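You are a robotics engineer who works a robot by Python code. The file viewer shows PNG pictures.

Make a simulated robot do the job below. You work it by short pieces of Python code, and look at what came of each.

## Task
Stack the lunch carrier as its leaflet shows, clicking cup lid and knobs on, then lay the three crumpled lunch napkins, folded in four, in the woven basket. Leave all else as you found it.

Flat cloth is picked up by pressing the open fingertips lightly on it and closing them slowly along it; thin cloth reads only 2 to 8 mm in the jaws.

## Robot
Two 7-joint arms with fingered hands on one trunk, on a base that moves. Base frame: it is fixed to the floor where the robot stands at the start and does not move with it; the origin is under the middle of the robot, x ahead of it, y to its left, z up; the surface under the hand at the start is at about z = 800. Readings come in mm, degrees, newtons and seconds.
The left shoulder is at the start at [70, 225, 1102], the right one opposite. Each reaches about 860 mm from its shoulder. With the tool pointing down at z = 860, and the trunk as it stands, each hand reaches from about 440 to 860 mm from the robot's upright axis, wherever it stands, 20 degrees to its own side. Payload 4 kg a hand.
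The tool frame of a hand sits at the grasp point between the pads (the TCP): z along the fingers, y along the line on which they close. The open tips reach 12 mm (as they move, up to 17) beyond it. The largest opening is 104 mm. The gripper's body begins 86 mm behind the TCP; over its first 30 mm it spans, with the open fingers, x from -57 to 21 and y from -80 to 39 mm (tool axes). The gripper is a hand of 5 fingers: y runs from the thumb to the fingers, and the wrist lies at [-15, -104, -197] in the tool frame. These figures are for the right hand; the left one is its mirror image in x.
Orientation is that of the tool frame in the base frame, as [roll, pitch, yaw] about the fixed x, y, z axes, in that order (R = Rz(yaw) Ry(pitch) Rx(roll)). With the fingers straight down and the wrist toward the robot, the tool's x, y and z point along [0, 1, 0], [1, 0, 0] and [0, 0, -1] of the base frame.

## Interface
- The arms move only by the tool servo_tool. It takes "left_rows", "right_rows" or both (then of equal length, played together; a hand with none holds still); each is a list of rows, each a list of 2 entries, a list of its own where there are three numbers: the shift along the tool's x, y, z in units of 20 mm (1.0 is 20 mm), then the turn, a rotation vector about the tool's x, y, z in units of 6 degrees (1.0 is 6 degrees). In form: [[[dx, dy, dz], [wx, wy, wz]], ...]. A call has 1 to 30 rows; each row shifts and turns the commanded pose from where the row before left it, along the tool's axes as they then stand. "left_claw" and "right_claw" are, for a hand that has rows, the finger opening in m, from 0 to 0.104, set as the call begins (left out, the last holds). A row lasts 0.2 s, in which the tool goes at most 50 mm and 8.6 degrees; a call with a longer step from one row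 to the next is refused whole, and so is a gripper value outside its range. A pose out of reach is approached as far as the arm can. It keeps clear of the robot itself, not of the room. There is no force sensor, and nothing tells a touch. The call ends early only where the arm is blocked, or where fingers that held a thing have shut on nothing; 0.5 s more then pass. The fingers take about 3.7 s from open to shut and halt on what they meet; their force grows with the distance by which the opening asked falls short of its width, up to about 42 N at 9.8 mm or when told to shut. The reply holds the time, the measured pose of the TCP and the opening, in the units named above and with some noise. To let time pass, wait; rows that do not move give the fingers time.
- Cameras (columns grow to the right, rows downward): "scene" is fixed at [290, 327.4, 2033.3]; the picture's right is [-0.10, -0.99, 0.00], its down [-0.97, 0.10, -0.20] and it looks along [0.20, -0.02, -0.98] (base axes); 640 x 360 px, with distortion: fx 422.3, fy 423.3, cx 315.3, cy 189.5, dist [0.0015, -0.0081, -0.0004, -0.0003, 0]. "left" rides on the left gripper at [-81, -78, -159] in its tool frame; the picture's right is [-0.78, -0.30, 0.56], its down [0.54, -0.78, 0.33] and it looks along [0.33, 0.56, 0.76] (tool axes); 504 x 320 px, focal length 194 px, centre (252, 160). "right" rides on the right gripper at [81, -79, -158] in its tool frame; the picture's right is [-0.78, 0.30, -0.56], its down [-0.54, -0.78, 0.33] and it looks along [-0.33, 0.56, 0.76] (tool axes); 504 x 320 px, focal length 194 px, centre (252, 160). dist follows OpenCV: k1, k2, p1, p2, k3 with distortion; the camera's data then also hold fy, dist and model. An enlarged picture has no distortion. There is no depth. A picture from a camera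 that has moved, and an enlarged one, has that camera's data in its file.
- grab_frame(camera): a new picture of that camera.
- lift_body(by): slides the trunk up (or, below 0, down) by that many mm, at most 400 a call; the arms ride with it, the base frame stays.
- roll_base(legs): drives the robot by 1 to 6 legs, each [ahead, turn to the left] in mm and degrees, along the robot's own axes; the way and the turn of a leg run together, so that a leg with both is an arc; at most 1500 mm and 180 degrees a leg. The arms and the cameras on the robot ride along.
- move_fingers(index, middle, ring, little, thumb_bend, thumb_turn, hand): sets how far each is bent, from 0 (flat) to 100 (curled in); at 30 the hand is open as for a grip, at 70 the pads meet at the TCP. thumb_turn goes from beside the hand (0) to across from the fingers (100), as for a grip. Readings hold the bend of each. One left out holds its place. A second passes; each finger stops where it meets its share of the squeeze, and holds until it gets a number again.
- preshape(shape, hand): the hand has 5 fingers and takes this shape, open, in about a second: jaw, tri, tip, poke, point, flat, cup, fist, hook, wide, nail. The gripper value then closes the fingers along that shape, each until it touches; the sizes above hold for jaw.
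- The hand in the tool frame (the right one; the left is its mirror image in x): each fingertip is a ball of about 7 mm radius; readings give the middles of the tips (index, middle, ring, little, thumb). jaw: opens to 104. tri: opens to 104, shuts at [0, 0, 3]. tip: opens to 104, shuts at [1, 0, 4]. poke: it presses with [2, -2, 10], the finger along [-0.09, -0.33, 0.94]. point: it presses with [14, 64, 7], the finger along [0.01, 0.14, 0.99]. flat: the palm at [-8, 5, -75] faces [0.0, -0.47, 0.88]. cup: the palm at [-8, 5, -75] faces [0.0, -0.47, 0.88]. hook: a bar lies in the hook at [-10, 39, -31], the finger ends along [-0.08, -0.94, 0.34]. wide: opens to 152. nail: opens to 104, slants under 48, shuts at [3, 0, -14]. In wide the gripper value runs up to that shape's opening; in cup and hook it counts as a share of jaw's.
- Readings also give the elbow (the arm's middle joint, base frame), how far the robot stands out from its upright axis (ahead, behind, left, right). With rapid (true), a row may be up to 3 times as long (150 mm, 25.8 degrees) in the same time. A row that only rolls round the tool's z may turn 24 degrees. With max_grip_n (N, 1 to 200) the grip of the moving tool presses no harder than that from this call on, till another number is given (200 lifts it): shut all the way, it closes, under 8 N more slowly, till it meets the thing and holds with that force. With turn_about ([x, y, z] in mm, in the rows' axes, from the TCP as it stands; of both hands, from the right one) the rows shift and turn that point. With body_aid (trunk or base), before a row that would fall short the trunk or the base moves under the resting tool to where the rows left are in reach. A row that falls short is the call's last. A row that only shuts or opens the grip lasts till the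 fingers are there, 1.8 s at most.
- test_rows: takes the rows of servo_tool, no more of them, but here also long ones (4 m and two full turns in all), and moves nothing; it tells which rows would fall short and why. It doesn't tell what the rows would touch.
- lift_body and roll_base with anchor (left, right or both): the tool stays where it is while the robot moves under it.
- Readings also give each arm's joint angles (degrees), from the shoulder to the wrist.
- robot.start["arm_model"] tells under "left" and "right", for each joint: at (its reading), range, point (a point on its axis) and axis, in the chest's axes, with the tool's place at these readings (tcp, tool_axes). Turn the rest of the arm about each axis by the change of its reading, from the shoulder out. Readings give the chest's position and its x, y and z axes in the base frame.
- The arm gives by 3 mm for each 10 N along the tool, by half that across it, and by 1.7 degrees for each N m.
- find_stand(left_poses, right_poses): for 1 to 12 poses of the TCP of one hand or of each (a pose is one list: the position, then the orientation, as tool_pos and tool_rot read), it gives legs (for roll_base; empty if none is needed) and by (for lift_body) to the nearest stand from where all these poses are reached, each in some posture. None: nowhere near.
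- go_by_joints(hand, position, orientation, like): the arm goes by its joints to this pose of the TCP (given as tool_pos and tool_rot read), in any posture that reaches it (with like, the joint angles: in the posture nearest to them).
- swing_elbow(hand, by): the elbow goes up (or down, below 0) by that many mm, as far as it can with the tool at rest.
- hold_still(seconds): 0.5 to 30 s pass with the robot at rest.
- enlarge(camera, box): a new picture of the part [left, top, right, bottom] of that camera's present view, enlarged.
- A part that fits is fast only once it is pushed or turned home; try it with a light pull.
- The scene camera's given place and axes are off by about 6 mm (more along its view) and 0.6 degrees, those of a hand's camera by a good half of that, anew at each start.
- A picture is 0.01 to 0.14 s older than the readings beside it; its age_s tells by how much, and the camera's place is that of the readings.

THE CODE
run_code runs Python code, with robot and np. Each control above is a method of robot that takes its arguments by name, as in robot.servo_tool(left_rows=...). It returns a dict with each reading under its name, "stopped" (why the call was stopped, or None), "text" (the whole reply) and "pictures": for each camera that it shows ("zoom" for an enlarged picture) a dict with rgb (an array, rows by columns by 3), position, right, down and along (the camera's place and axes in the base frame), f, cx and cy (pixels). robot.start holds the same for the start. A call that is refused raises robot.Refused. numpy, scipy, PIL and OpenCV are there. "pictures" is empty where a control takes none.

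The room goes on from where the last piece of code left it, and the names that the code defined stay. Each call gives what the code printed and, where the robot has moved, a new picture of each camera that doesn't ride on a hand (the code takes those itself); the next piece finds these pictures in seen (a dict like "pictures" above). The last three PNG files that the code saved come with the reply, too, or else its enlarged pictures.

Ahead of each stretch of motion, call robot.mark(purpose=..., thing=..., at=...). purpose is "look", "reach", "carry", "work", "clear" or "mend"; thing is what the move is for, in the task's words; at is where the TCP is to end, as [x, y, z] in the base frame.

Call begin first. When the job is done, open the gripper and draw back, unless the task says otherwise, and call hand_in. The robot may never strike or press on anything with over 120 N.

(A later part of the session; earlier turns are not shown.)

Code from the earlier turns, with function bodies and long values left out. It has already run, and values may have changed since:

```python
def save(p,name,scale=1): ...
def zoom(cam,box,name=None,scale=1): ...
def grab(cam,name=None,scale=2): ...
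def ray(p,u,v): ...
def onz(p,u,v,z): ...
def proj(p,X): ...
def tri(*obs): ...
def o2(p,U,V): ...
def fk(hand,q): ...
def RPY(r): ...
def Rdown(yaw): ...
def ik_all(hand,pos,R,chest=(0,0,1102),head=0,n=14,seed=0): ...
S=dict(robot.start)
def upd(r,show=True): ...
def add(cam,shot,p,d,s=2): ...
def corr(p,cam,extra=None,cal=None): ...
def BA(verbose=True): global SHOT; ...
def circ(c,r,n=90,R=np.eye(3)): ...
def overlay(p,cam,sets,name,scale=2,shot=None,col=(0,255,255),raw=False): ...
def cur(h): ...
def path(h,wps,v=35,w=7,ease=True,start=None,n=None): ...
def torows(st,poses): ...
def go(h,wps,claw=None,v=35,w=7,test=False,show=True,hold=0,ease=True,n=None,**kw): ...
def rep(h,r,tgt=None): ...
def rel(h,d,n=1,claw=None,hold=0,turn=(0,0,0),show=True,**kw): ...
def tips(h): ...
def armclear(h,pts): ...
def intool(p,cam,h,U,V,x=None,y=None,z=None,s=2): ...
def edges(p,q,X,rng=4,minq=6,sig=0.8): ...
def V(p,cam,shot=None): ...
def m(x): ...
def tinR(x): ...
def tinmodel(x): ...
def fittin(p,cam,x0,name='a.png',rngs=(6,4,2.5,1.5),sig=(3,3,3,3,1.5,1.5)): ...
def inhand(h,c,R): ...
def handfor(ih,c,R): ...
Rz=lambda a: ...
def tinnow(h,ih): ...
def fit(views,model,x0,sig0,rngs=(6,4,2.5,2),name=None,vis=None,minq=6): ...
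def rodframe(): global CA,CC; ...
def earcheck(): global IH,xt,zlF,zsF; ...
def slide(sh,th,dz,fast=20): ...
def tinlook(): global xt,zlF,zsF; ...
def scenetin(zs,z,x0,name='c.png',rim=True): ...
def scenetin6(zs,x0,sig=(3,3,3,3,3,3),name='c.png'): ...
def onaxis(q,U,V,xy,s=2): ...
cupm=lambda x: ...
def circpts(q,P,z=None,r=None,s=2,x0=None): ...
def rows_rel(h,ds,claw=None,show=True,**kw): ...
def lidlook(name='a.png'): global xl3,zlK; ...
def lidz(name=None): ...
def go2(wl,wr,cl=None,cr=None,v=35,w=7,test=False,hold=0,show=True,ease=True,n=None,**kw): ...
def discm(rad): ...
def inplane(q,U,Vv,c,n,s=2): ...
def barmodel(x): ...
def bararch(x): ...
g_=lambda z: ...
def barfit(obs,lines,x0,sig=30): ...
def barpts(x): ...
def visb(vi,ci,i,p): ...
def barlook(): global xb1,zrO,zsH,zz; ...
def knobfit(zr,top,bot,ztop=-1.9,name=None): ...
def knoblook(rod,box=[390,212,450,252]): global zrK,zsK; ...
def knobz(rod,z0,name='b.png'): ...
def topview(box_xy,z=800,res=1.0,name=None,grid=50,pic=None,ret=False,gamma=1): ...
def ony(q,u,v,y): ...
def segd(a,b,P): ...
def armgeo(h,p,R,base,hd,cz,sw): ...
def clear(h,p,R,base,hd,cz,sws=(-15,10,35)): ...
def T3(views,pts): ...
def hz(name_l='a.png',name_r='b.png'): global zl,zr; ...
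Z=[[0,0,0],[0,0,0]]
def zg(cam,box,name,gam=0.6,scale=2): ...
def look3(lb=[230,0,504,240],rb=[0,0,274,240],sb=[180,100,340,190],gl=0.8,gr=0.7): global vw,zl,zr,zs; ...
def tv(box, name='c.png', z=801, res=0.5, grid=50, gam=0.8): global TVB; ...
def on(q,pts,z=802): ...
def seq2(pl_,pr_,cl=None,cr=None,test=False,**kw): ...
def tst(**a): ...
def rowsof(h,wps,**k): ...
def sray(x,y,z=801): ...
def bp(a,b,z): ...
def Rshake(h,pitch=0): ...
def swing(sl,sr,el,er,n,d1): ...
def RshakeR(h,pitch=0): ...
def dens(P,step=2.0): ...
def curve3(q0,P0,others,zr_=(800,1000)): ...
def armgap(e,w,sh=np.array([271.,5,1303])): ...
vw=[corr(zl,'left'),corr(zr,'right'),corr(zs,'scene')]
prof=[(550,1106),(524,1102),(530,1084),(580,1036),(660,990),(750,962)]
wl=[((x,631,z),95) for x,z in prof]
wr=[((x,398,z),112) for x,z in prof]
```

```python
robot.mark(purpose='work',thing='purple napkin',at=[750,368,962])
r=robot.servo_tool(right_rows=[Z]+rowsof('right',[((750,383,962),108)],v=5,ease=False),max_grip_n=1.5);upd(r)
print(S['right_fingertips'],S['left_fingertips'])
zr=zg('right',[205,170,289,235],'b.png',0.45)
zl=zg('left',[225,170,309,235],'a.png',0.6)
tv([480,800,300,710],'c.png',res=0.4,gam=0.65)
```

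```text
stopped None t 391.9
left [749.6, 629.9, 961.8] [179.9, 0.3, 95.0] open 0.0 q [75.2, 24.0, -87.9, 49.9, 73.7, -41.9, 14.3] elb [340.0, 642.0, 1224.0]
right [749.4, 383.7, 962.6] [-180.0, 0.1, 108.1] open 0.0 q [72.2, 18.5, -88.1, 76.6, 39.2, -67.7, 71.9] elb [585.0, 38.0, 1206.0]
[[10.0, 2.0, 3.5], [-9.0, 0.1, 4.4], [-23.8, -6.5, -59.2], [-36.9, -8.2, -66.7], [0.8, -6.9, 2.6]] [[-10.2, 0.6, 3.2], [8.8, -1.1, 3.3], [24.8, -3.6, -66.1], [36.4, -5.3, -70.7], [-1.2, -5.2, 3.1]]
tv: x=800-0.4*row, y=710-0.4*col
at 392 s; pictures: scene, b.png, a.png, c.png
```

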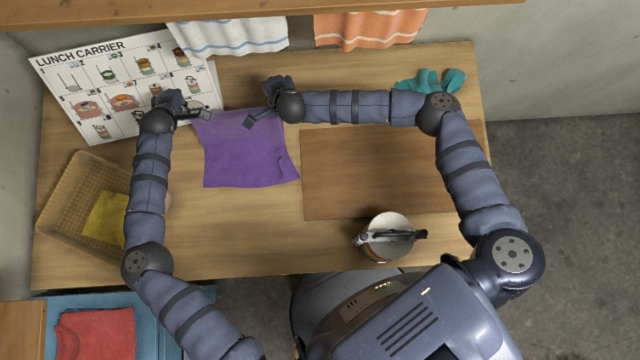

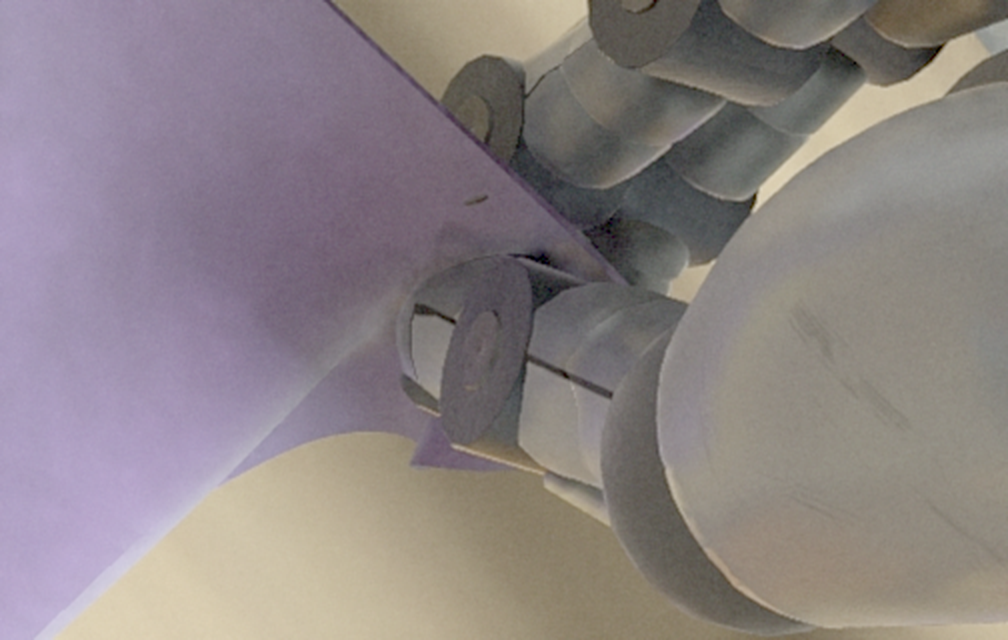

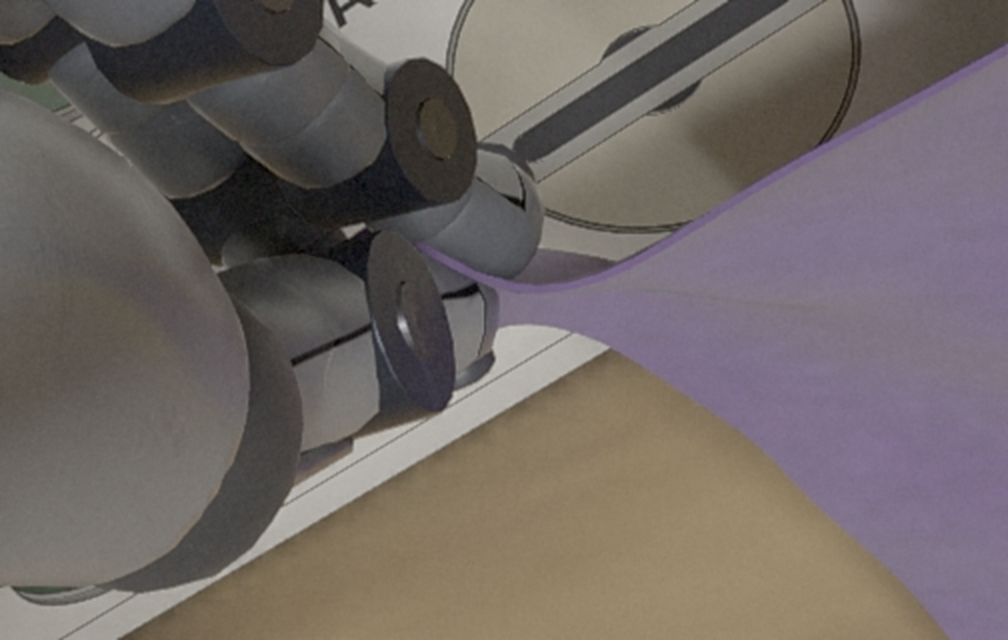

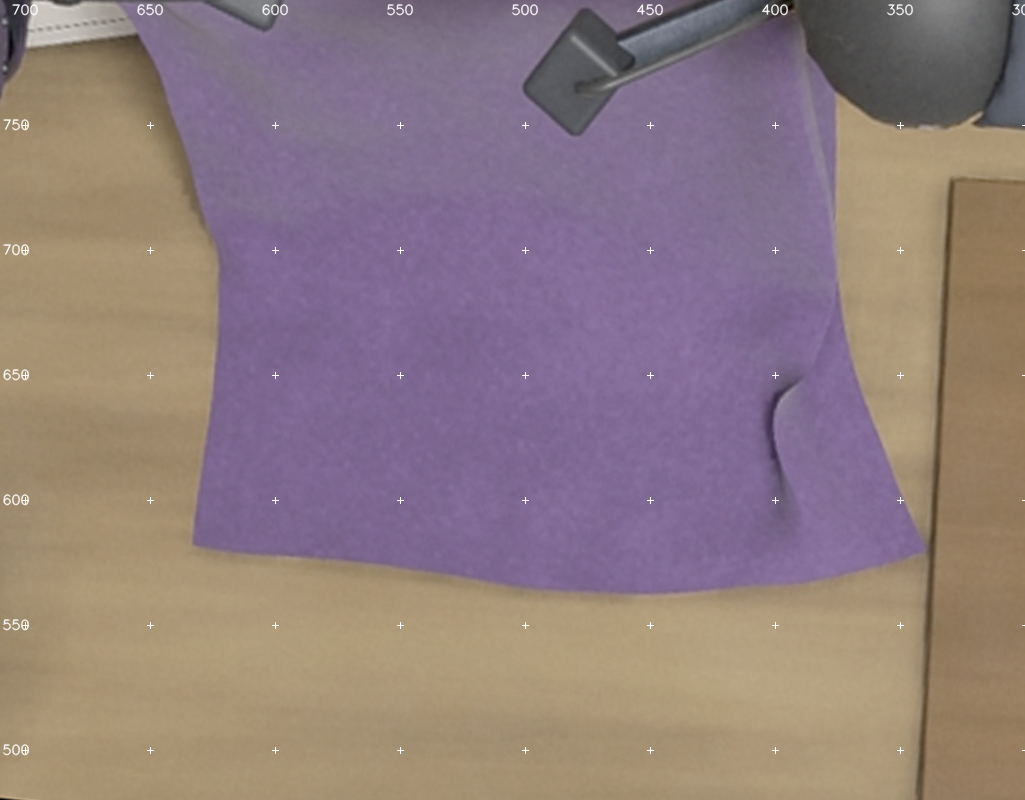

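```python
import inspect
print(cur('left'),cur('right'))
print({k:v for k,v in S.items() if k not in('pictures','text')})
```

```text
(array([749.6, 629.9, 961.8]), array([[-0.1,  1. ,  0. ],
       [ 1. ,  0.1, -0. ],
       [-0. ,  0. , -1. ]])) (array([749.4, 383.7, 962.6]), array([[-0.3,  1. ,  0. ],
       [ 1. ,  0.3, -0. ],
       [-0. , -0. , -1. ]]))
{'stopped': None, 'clock': 391.9, 'left_tool_pos': [749.6, 629.9, 961.8], 'left_tool_rot': [179.9, 0.3, 95.0], 'left_opening': 0.0, 'left_shape': 'tri', 'left_bend': [70.0, 72.0, 100.0, 100.0, 70.0, 100.0], 'left_fingertips': [[-10.2, 0.6, 3.2], [8.8, -1.1, 3.3], [24.8, -3.6, -66.1], [36.4, -5.3, -70.7], [-1.2, -5.2, 3.1]], 'left_joint angles': [75.2, 24.0, -87.9, 49.9, 73.7, -41.9, 14.3], 'left_elbow': [340.0, 642.0, 1224.0], 'right_tool_pos': [749.4, 383.7, 962.6], 'right_tool_rot': [-180.0, 0.1, 108.1], 'right_opening': 0.0, 'right_shape': 'tri', 'right_bend': [69.0, 71.0, 98.0, 99.0, 70.0, 100.0], 'right_fingertips': [[10.0, 2.0, 3.5], [-9.0, 0.1, 4.4], [-23.8, -6.5, -59.2], [-36.9, -8.2, -66.7], [0.8, -6.9, 2.6]], 'right_joint angles': [72.2, 18.5, -88.1, 76.6, 39.2, -67.7, 71.9], 'right_elbow': [585.0, 38.0, 1206.0], 'trunk travel left (down, up)': [-798.0, 142.0], 'robot x, y, heading': [121.5, 188.4, 21.8], 'stands out': [790.0, 270.0, 410.0, 380.0], 'chest position': [123.0, 188.5, 1302.6], 'chest axes': [[0.9292, 0.3696, -0.0002], [-0.3696, 0.9292, -0.0001], [0.0002, 0.0002, 1.0]], 'arm_model': {'left': {'at': [57.25, 54.79, -39.16, 124.19, 55.05, -97.19, 50.01], 'range': [[-66.0, 170.0], [-23.0, 147.0], [-147.0, 147.0], [2.0, 144.0], [-164.0, 164.0], [-115.0, 115.0], [-172.0, 172.0]], 'point': [[69.8, 155.0, 0.1], [69.8, 225.0, 0.1], [117.8, 305.9, -30.8], [246.9, 487.3, -95.3], [307.5, 421.3, -48.3], [398.9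, 261.1, 53.7], [432.0, 261.0, 9.8]], 'axis': [[0.0, -1.0, 0.0], [0.5409, 0.0, 0.8411], [-0.4849, -0.8171, 0.3118], [0.1914, -0.447, -0.8738], [-0.4334, 0.7603, -0.4838], [-0.6122, -0.6424, -0.4611], [-0.6019, 0.0004, 0.7985]], 'slides': [False, False, False, False, False, False, False], 'tcp': [503.3, 246.0, -143.5], 'tool_axes': [[0.0006, 1.0, -0.0001], [1.0, -0.0006, 0.0002], [0.0002, -0.0001, -1.0]]}, 'right': {'at': [77.5, 48.37, -55.83, 116.61, 59.84, -97.58, 56.44], 'range': [[-66.0, 170.0], [-23.0, 147.0], [-147.0, 147.0], [2.0, 144.0], [-164.0, 164.0], [-115.0, 115.0], [-172.0, 172.0]], 'point': [[69.8, -155.0, 0.1], [69.8, -225.0, 0.1], [134.0, -299.0, -14.2], [298.4, -460.7, -39.1], [352.0, -387.2, 5.3], [427.4, -213.0, 97.0], [460.5, -213.0, 53.0]], 'axis': [[0.0, -1.0, 0.0], [-0.2163, 0.0, -0.9763], [0.6486, -0.7475, -0.1437], [-0.231, -0.3732, 0.8985], [0.358, 0.8262, 0.4351], [0.6661, -0.5525, 0.501], [0.6013, 0.0005, -0.799]], 'slides': [False, False, False, False, False, False, False], 'tcp': [531.7, -197.9, -100.3], 'tool_axes': [[-0.0006, 1.0, 0.0002], [1.0, 0.0006, -0.0006], [-0.0006, 0.0002, -1.0]]}}, "left joints allow a turn about the tool's z of": [30.0, -70.0], "right joints allow a turn about the tool's z of": [80.0, -100.0]}
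at 392 s; pictures: none, as the robot has not moved
```

```python
pl=grab('left','a.png');pr=grab('right','b.png')
tv([480,880,260,720],'c.png')
```

```text
tv: x=880-0.5*row, y=720-0.5*col
at 392 s; pictures: a.png, b.png, c.png
```

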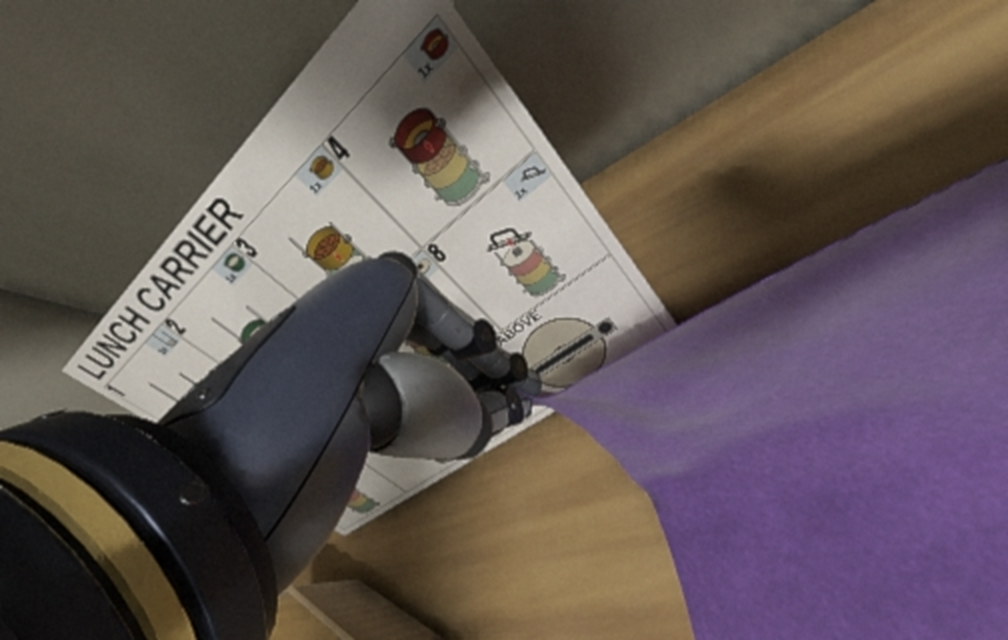

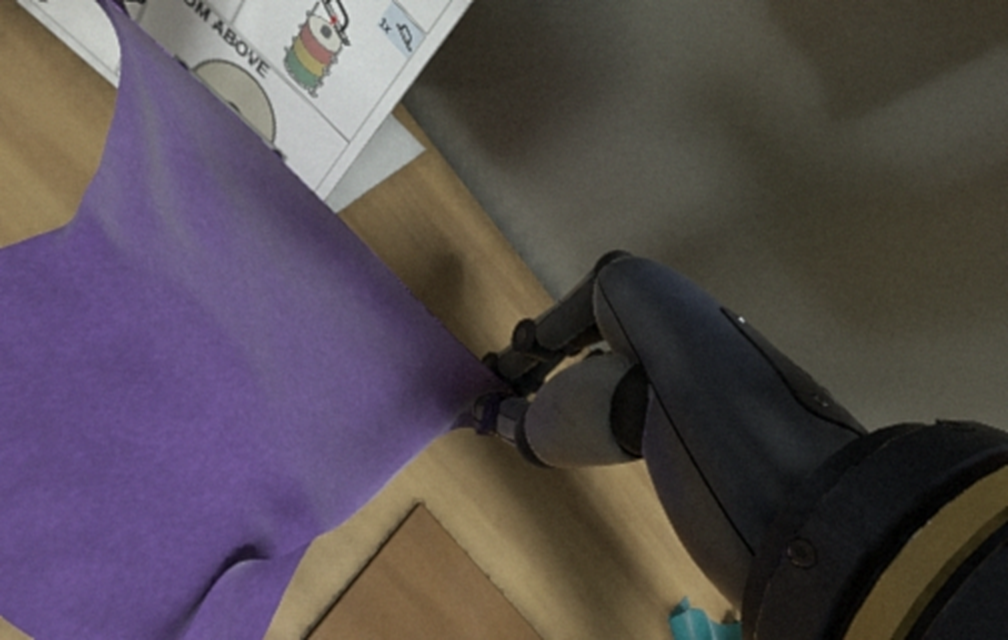

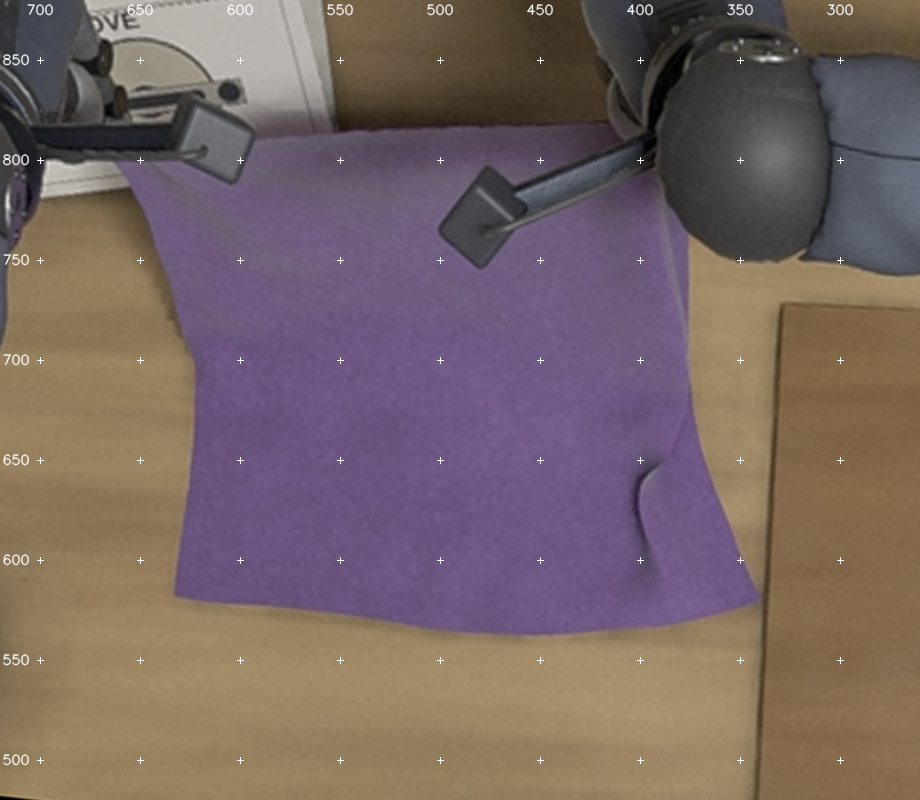

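```python
look3(lb=[210,150,330,250],rb=[150,150,300,290],sb=[220,100,330,170],gl=0.7,gr=0.5)
```

```text
at 392 s; pictures: a.png, b.png, c.png
```

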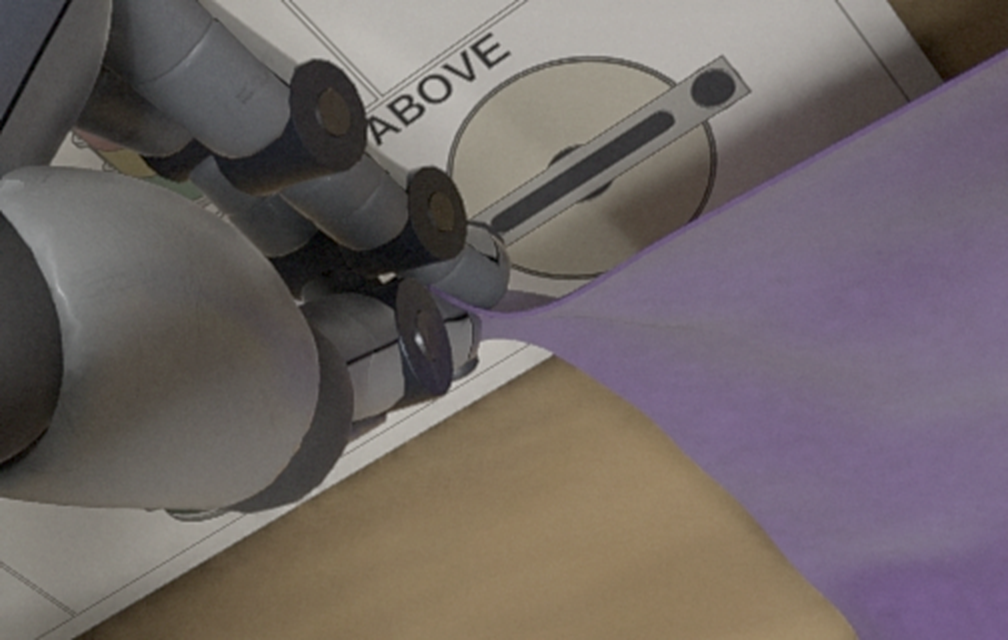

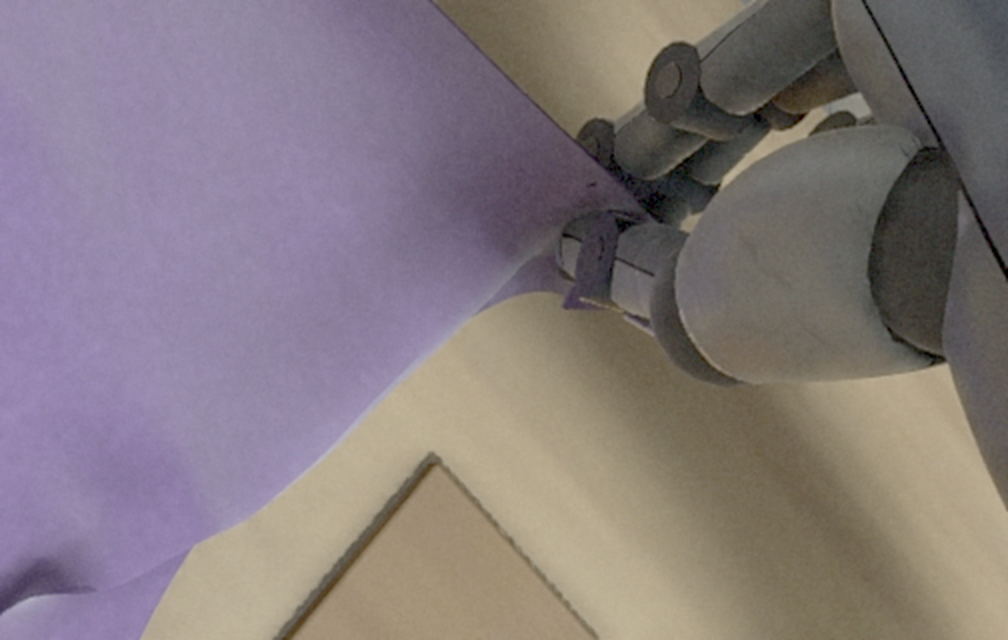

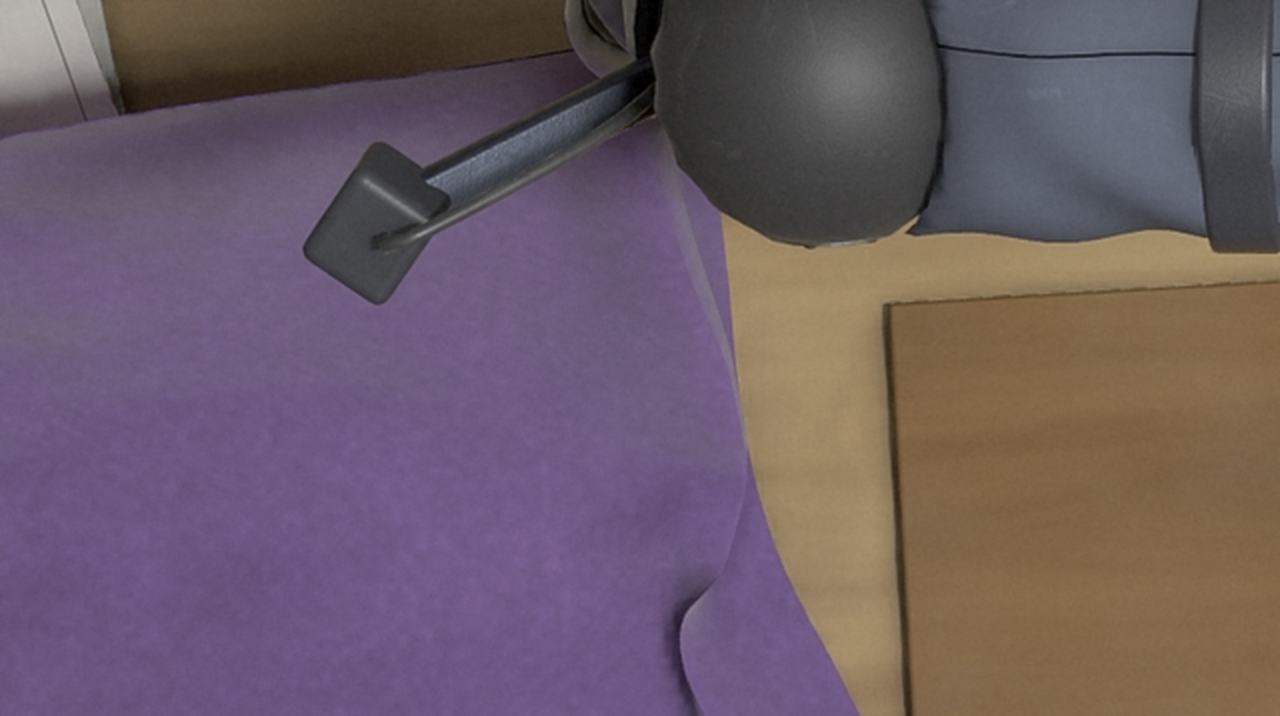

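```python
robot.mark(purpose='work',thing='purple napkin',at=[749.5,371,962.5])
r=go('right',[((749.5,371.5,962.8),108)],v=4,hold=0)
look3(lb=[210,100,504,320],rb=[150,150,300,290],sb=[220,100,330,190],gl=0.7,gr=0.5)
```

```text
right t 393.6 stopped None pos [749.7, 372.2, 962.9] rot [-180.0, 0.0, 108.1] open 0.0 err [0.2 0.7 0.1] 
  q [72.0, 20.6, -87.9, 78.8, 39.0, -67.9, 71.9] elb [586.0, 26.0, 1206.0] chest [123.0, 188.4, 1302.6]
  >> ["right joints allow a turn about the tool's z of: [80.0, -100.0]"]
at 394 s; pictures: scene, a.png, b.png, c.png
```

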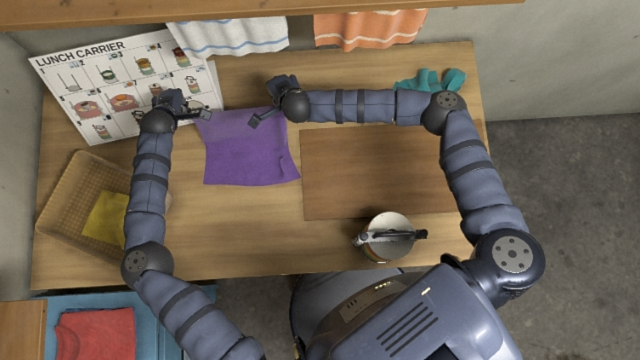

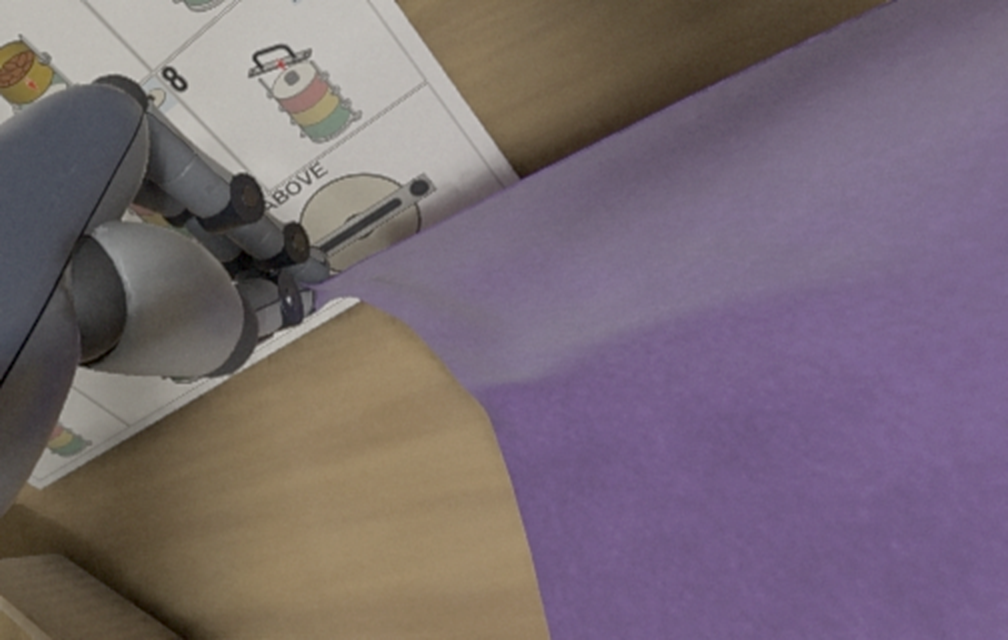

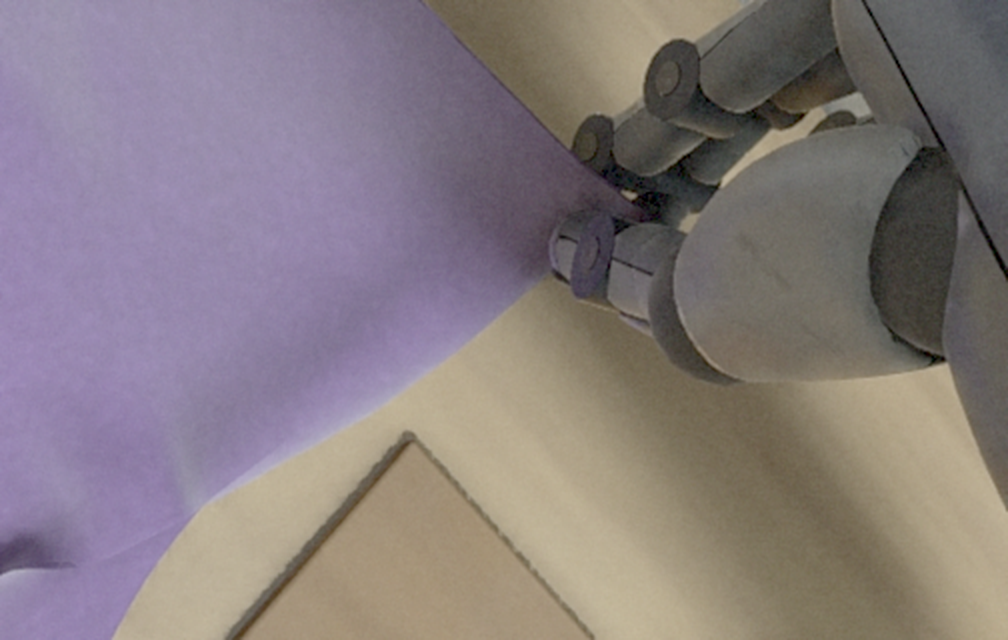

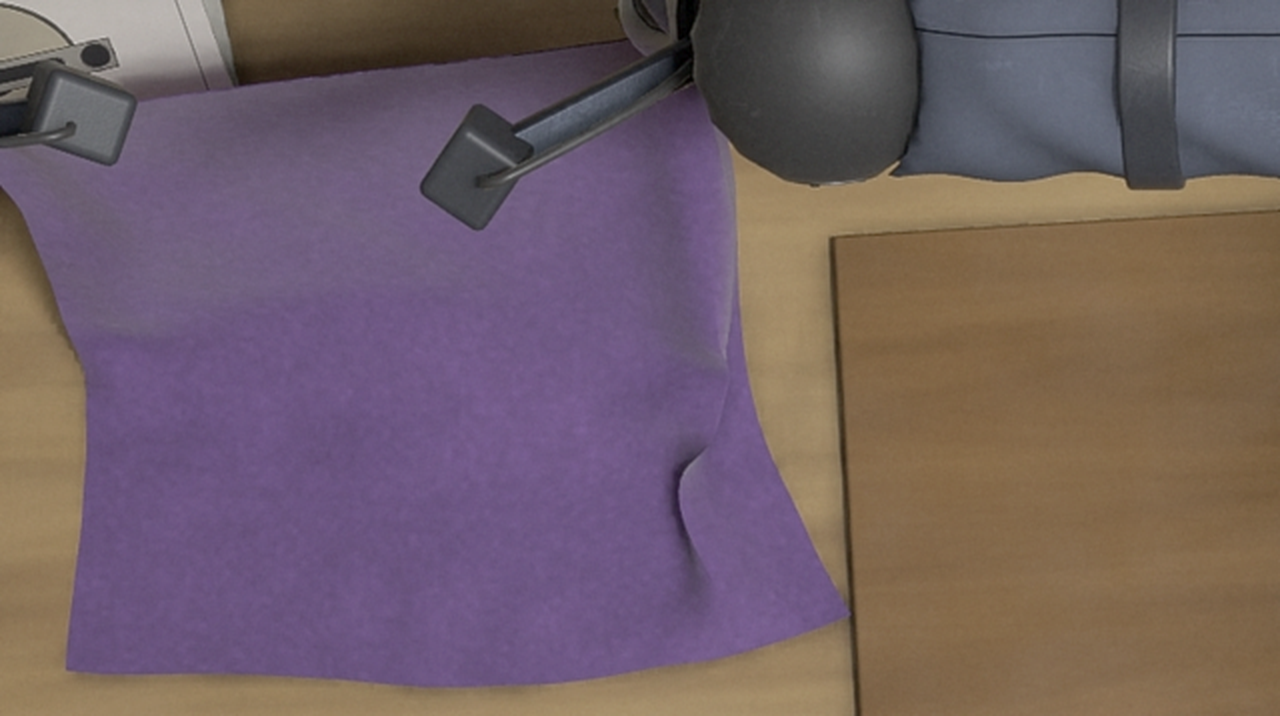

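```python
robot.mark(purpose='mend',thing='purple napkin',at=[596,374,1072])
r=robot.servo_tool(right_rows=[Z,Z],right_claw=0.0,max_grip_n=15);upd(r,False)
wl=[((680,630,1012),95),((625,630,1052),95),((596,630,1072),95)]
wr=[((680,374,1012),109),((625,374,1052),110),((596,374,1072),110)]
go2(wl,wr,test=True,v=28)
r=go2(wl,wr,v=28)
look3(lb=[150,60,504,320],rb=[0,60,354,320],sb=[180,90,330,200],gl=0.7,gr=0.6)
```

```text
every row is in reach
left fingertips at the last pose, as now bent (base frame): [[598.0, 622.0, 1068.0], [595.0, 641.0, 1070.0], [590.0, 656.0, 1139.0], [588.0, 668.0, 1144.0], [591.0, 630.0, 1069.0]]
right fingertips at the last pose, as now bent (base frame): [[594.0, 386.0, 1067.0], [599.0, 367.0, 1067.0], [598.0, 348.0, 1133.0], [602.0, 337.0, 1139.0], [590.0, 374.0, 1068.0]]
left t 397.1 stopped None pos [596.4, 630.1, 1072.0] rot [-179.9, -0.1, 95.1] open 0.0 err [0.4 0.1 0. ] 
  q [85.0, 55.1, -89.2, 100.0, 66.3, -55.5, 35.2] elb [199.0, 740.0, 1286.0] chest [122.9, 188.4, 1303.3]
  >> ["left joints allow a turn about the tool's z of: [130.0, -170.0]", "right joints allow a turn about the tool's z of: [100.0, -230.0]"]
right t 397.1 stopped None pos [596.4, 374.1, 1071.2] rot [179.7, 0.1, 109.9] open 0.0 err [ 0.4  0.1 -0.8] 
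  q [79.0, 20.6, -84.8, 111.0, 43.4, -94.7, 88.1] elb [595.0, 29.0, 1245.0] chest [122.9, 188.4, 1303.3]
  >> ["left joints allow a turn about the tool's z of: [130.0, -170.0]", "right joints allow a turn about the tool's z of: [100.0, -230.0]"]
at 398 s; pictures: scene, a.png, b.png, c.png
```

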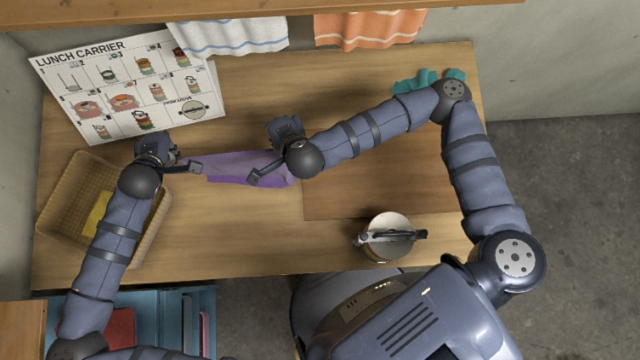

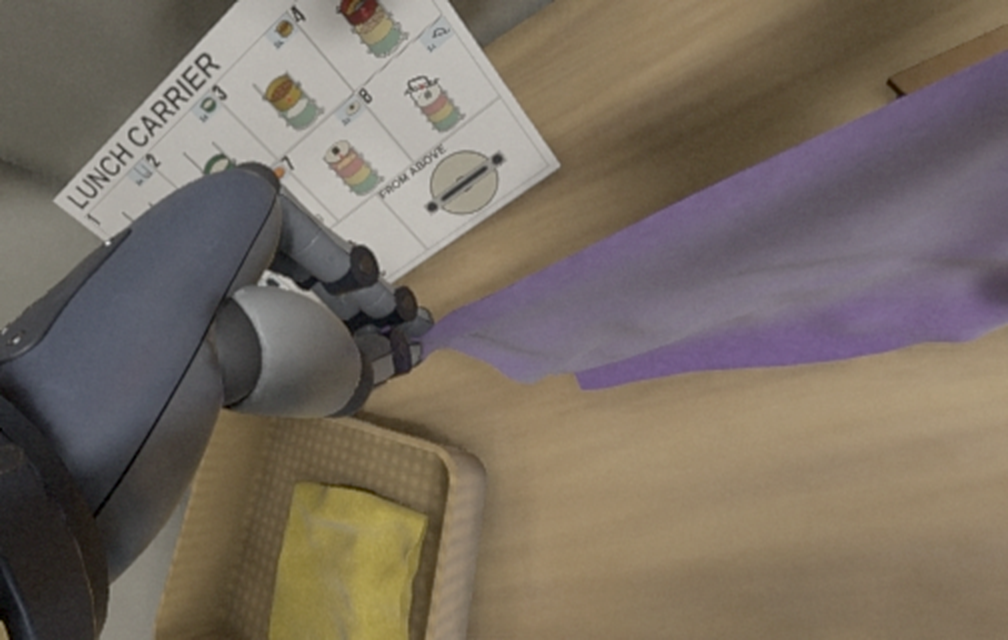

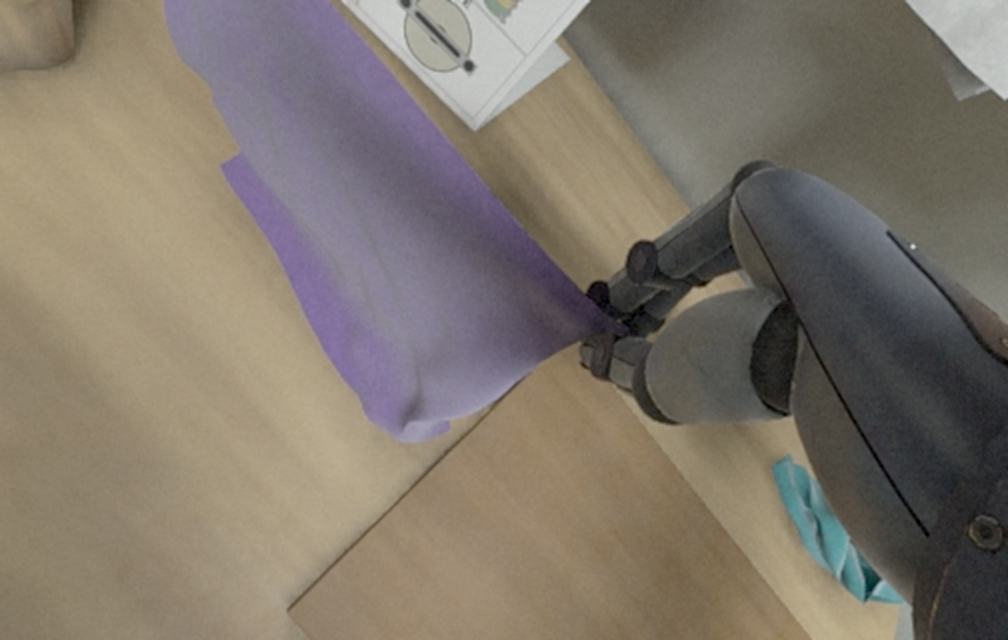

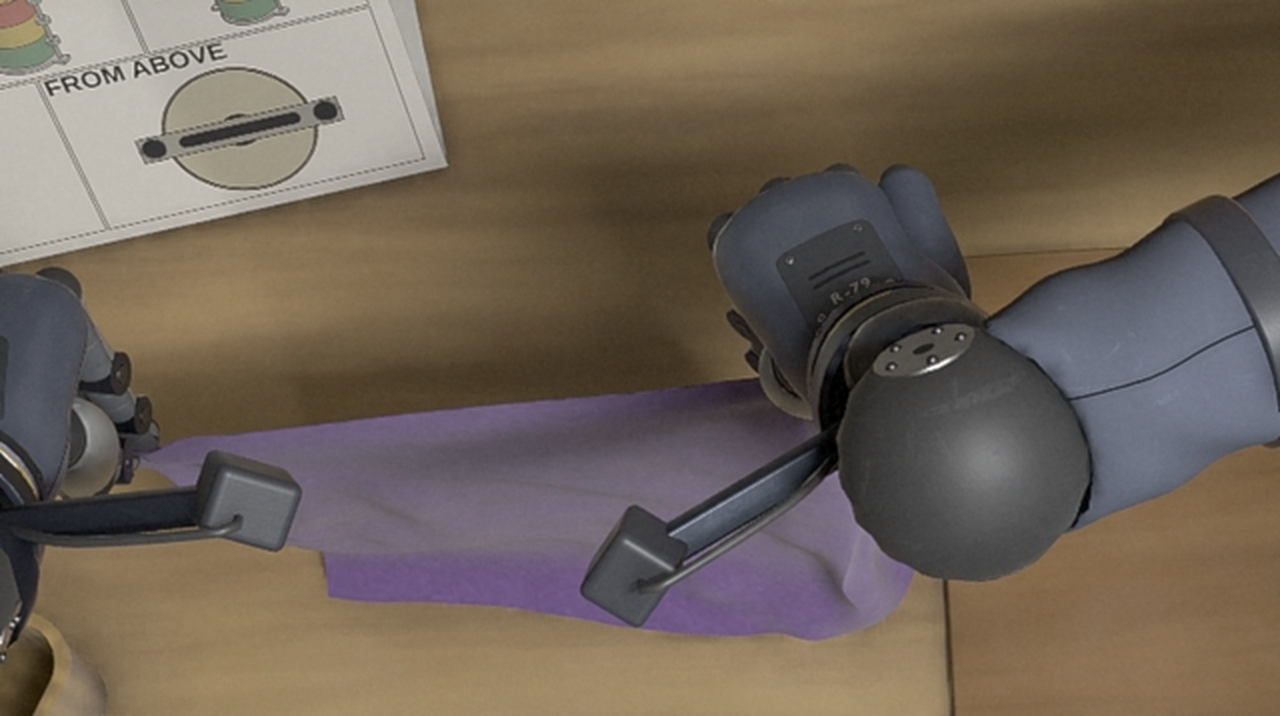

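```python
look3(lb=[380,110,504,260],rb=[120,160,260,290],sb=[255,150,315,200],gl=0.7,gr=0.8)
```

```text
at 398 s; pictures: a.png, b.png, c.png
```

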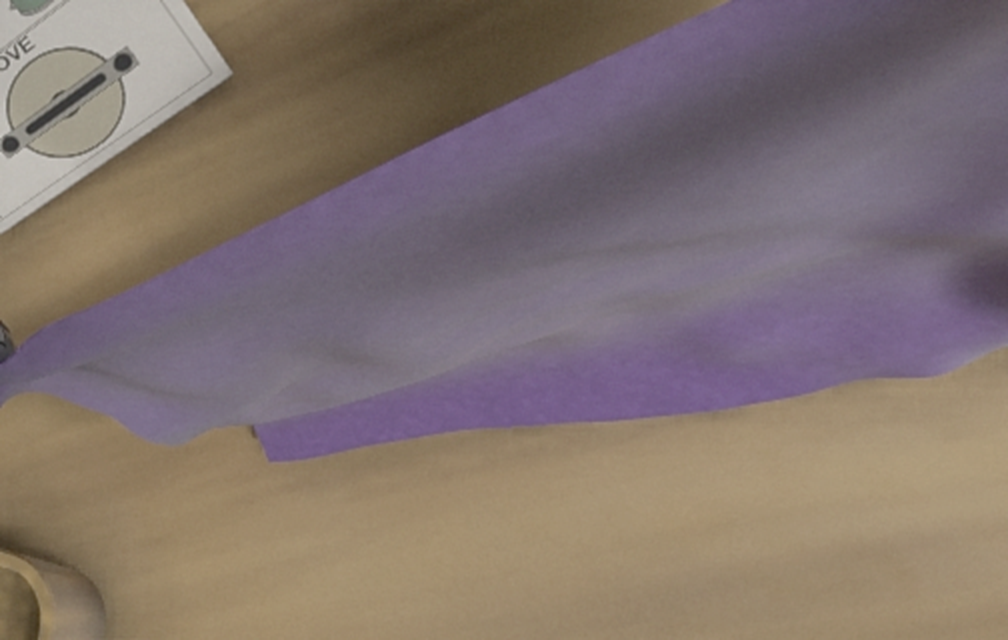

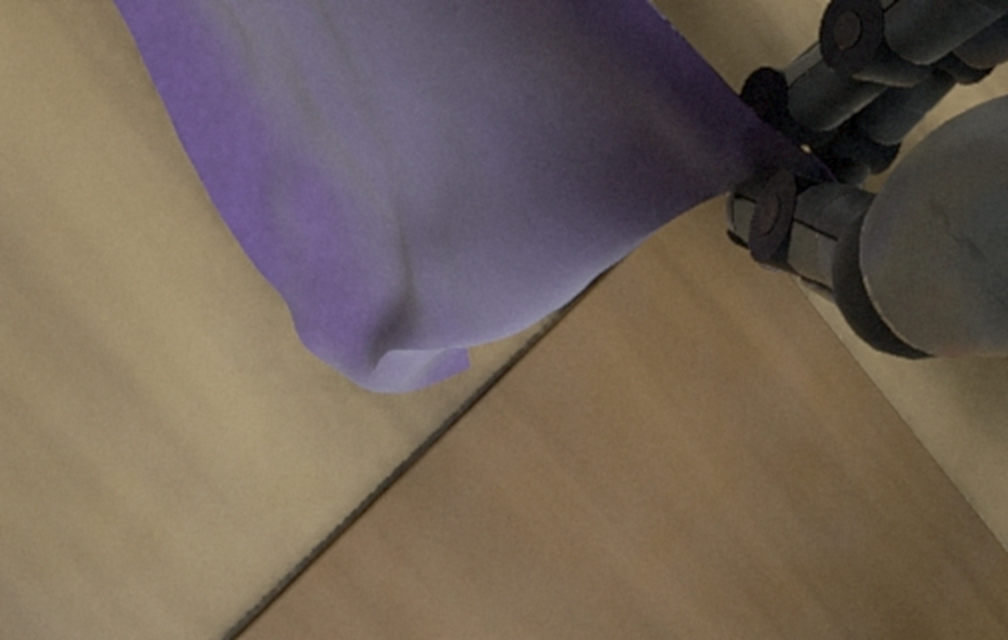

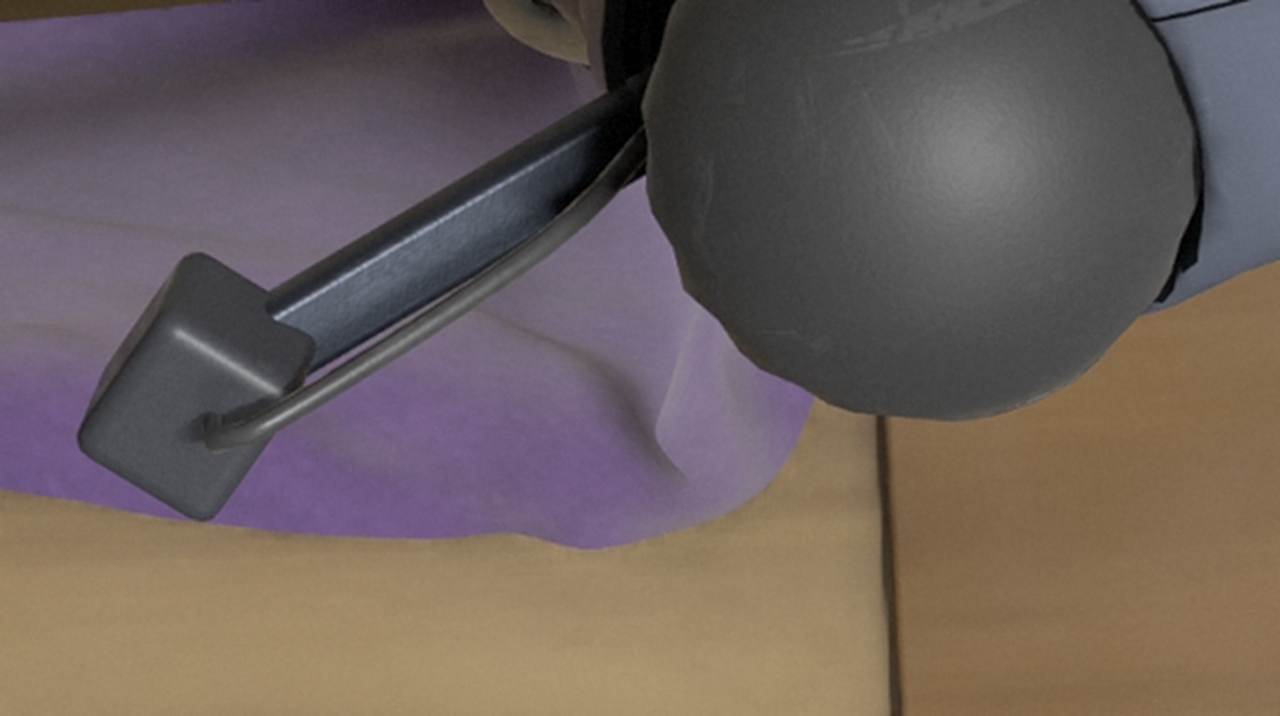

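```python
print(on(vw[1],[(467,365),(380,390)],805))
wl=[((580,630,1092),95),((562,630,1104),95)]
wr=[((580,373.5,1092),99),((562,373,1104),88)]
go2(wl,wr,test=True,v=15,w=5)
robot.mark(purpose='mend',thing='purple napkin',at=[562,373,1104])
r=go2(wl,wr,v=15,w=5,hold=3)
look3(lb=[150,60,504,320],rb=[0,60,354,320],sb=[180,100,330,210],gl=0.7,gr=0.6)
```

```text
[array([588.2, 349.5]), array([560. , 367.3])]
every row is in reach
left fingertips at the last pose, as now bent (base frame): [[564.0, 622.0, 1100.0], [560.0, 640.0, 1101.0], [556.0, 656.0, 1171.0], [554.0, 668.0, 1176.0], [557.0, 630.0, 1101.0]]
right fingertips at the last pose, as now bent (base frame): [[564.0, 385.0, 1100.0], [562.0, 365.0, 1100.0], [556.0, 347.0, 1170.0], [556.0, 336.0, 1174.0], [556.0, 376.0, 1101.0]]
left t 400.2 stopped None pos [561.6, 630.7, 1104.5] rot [-179.9, -0.1, 95.1] open 0.0 err [-0.4  0.7  0.5] 
  q [88.1, 60.9, -87.3, 107.5, 69.1, -59.9, 35.2] elb [167.0, 748.0, 1296.0] chest [122.8, 188.7, 1300.6]
  >> ["left joints allow a turn about the tool's z of: [180.0, -150.0]", "right joints allow a turn about the tool's z of: [70.0, -260.0]"]
right t 400.2 stopped None pos [561.6, 373.2, 1104.4] rot [-179.9, 0.3, 88.0] open 0.0 err [-0.4  0.2  0.4] 
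  q [90.0, 11.5, -89.7, 109.3, 57.5, -108.7, 115.8] elb [592.0, 83.0, 1301.0] chest [122.8, 188.7, 1300.6]
  >> ["left joints allow a turn about the tool's z of: [180.0, -150.0]", "right joints allow a turn about the tool's z of: [70.0, -260.0]"]
at 401 s; pictures: scene, a.png, b.png, c.png
```

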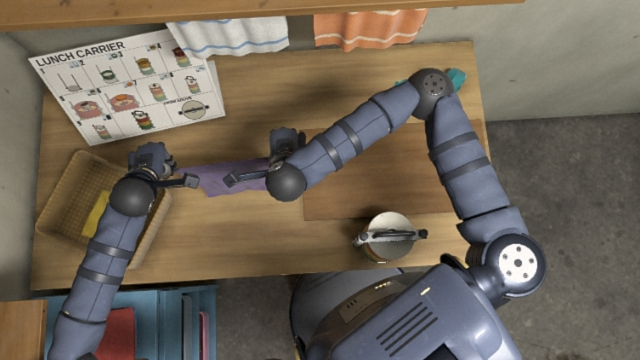

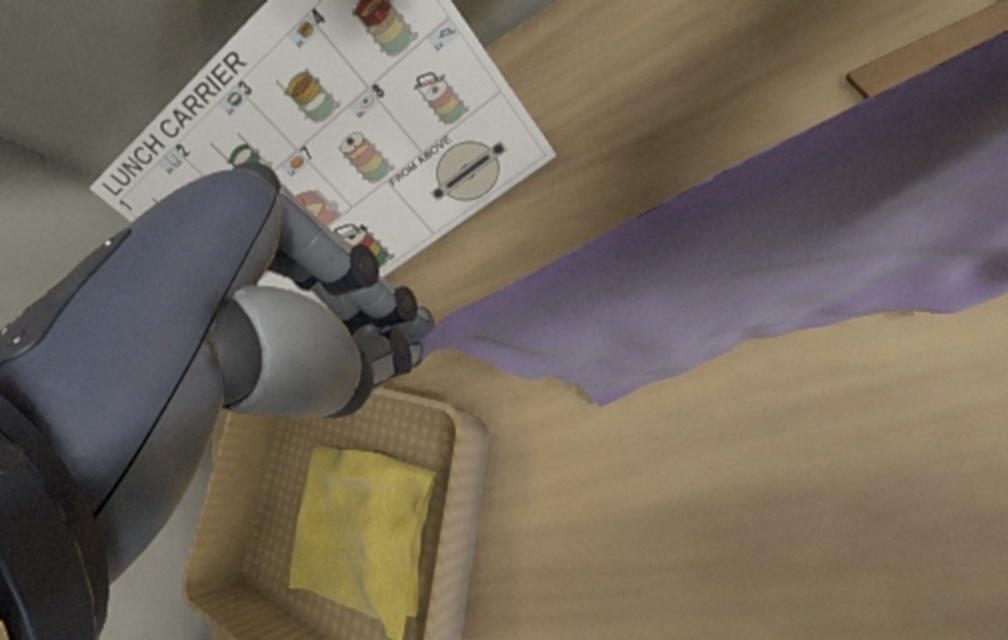

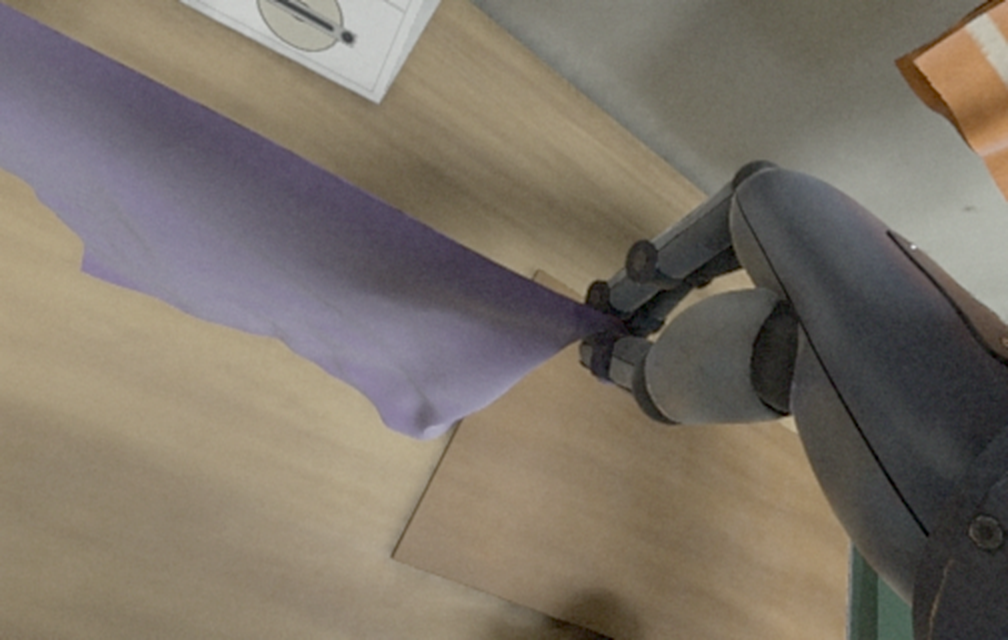

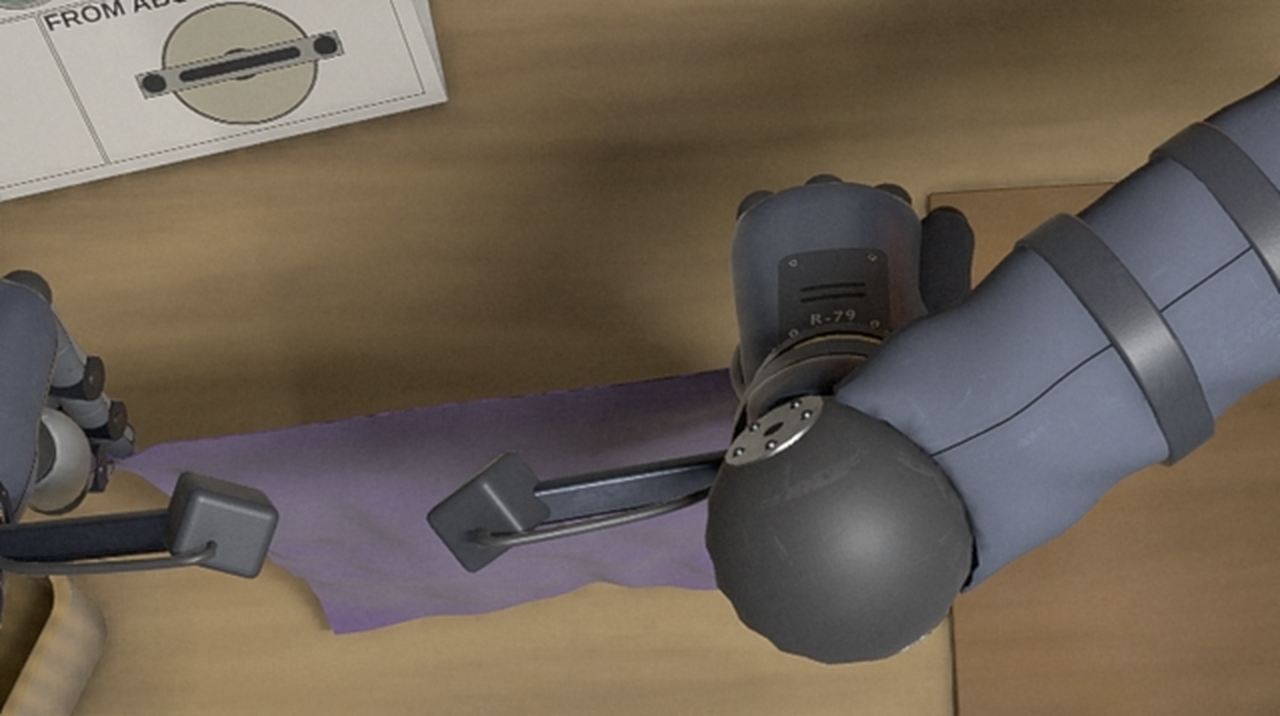

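```python
print(on(vw[1],[(420,437),(385,420),(270,335),(82,270)],820))
look3(lb=[404,130,504,230],rb=[130,180,230,270],sb=[180,100,330,210],gl=0.7,gr=0.8)
print(vw[1]['position'])
```

```text
[array([531.9, 367.1]), array([534.2, 398.3]), array([559.3, 502. ]), array([551.6, 615.1])]
[ 488.7  457.6 1261.6]
at 401 s; pictures: a.png, b.png, c.png
```

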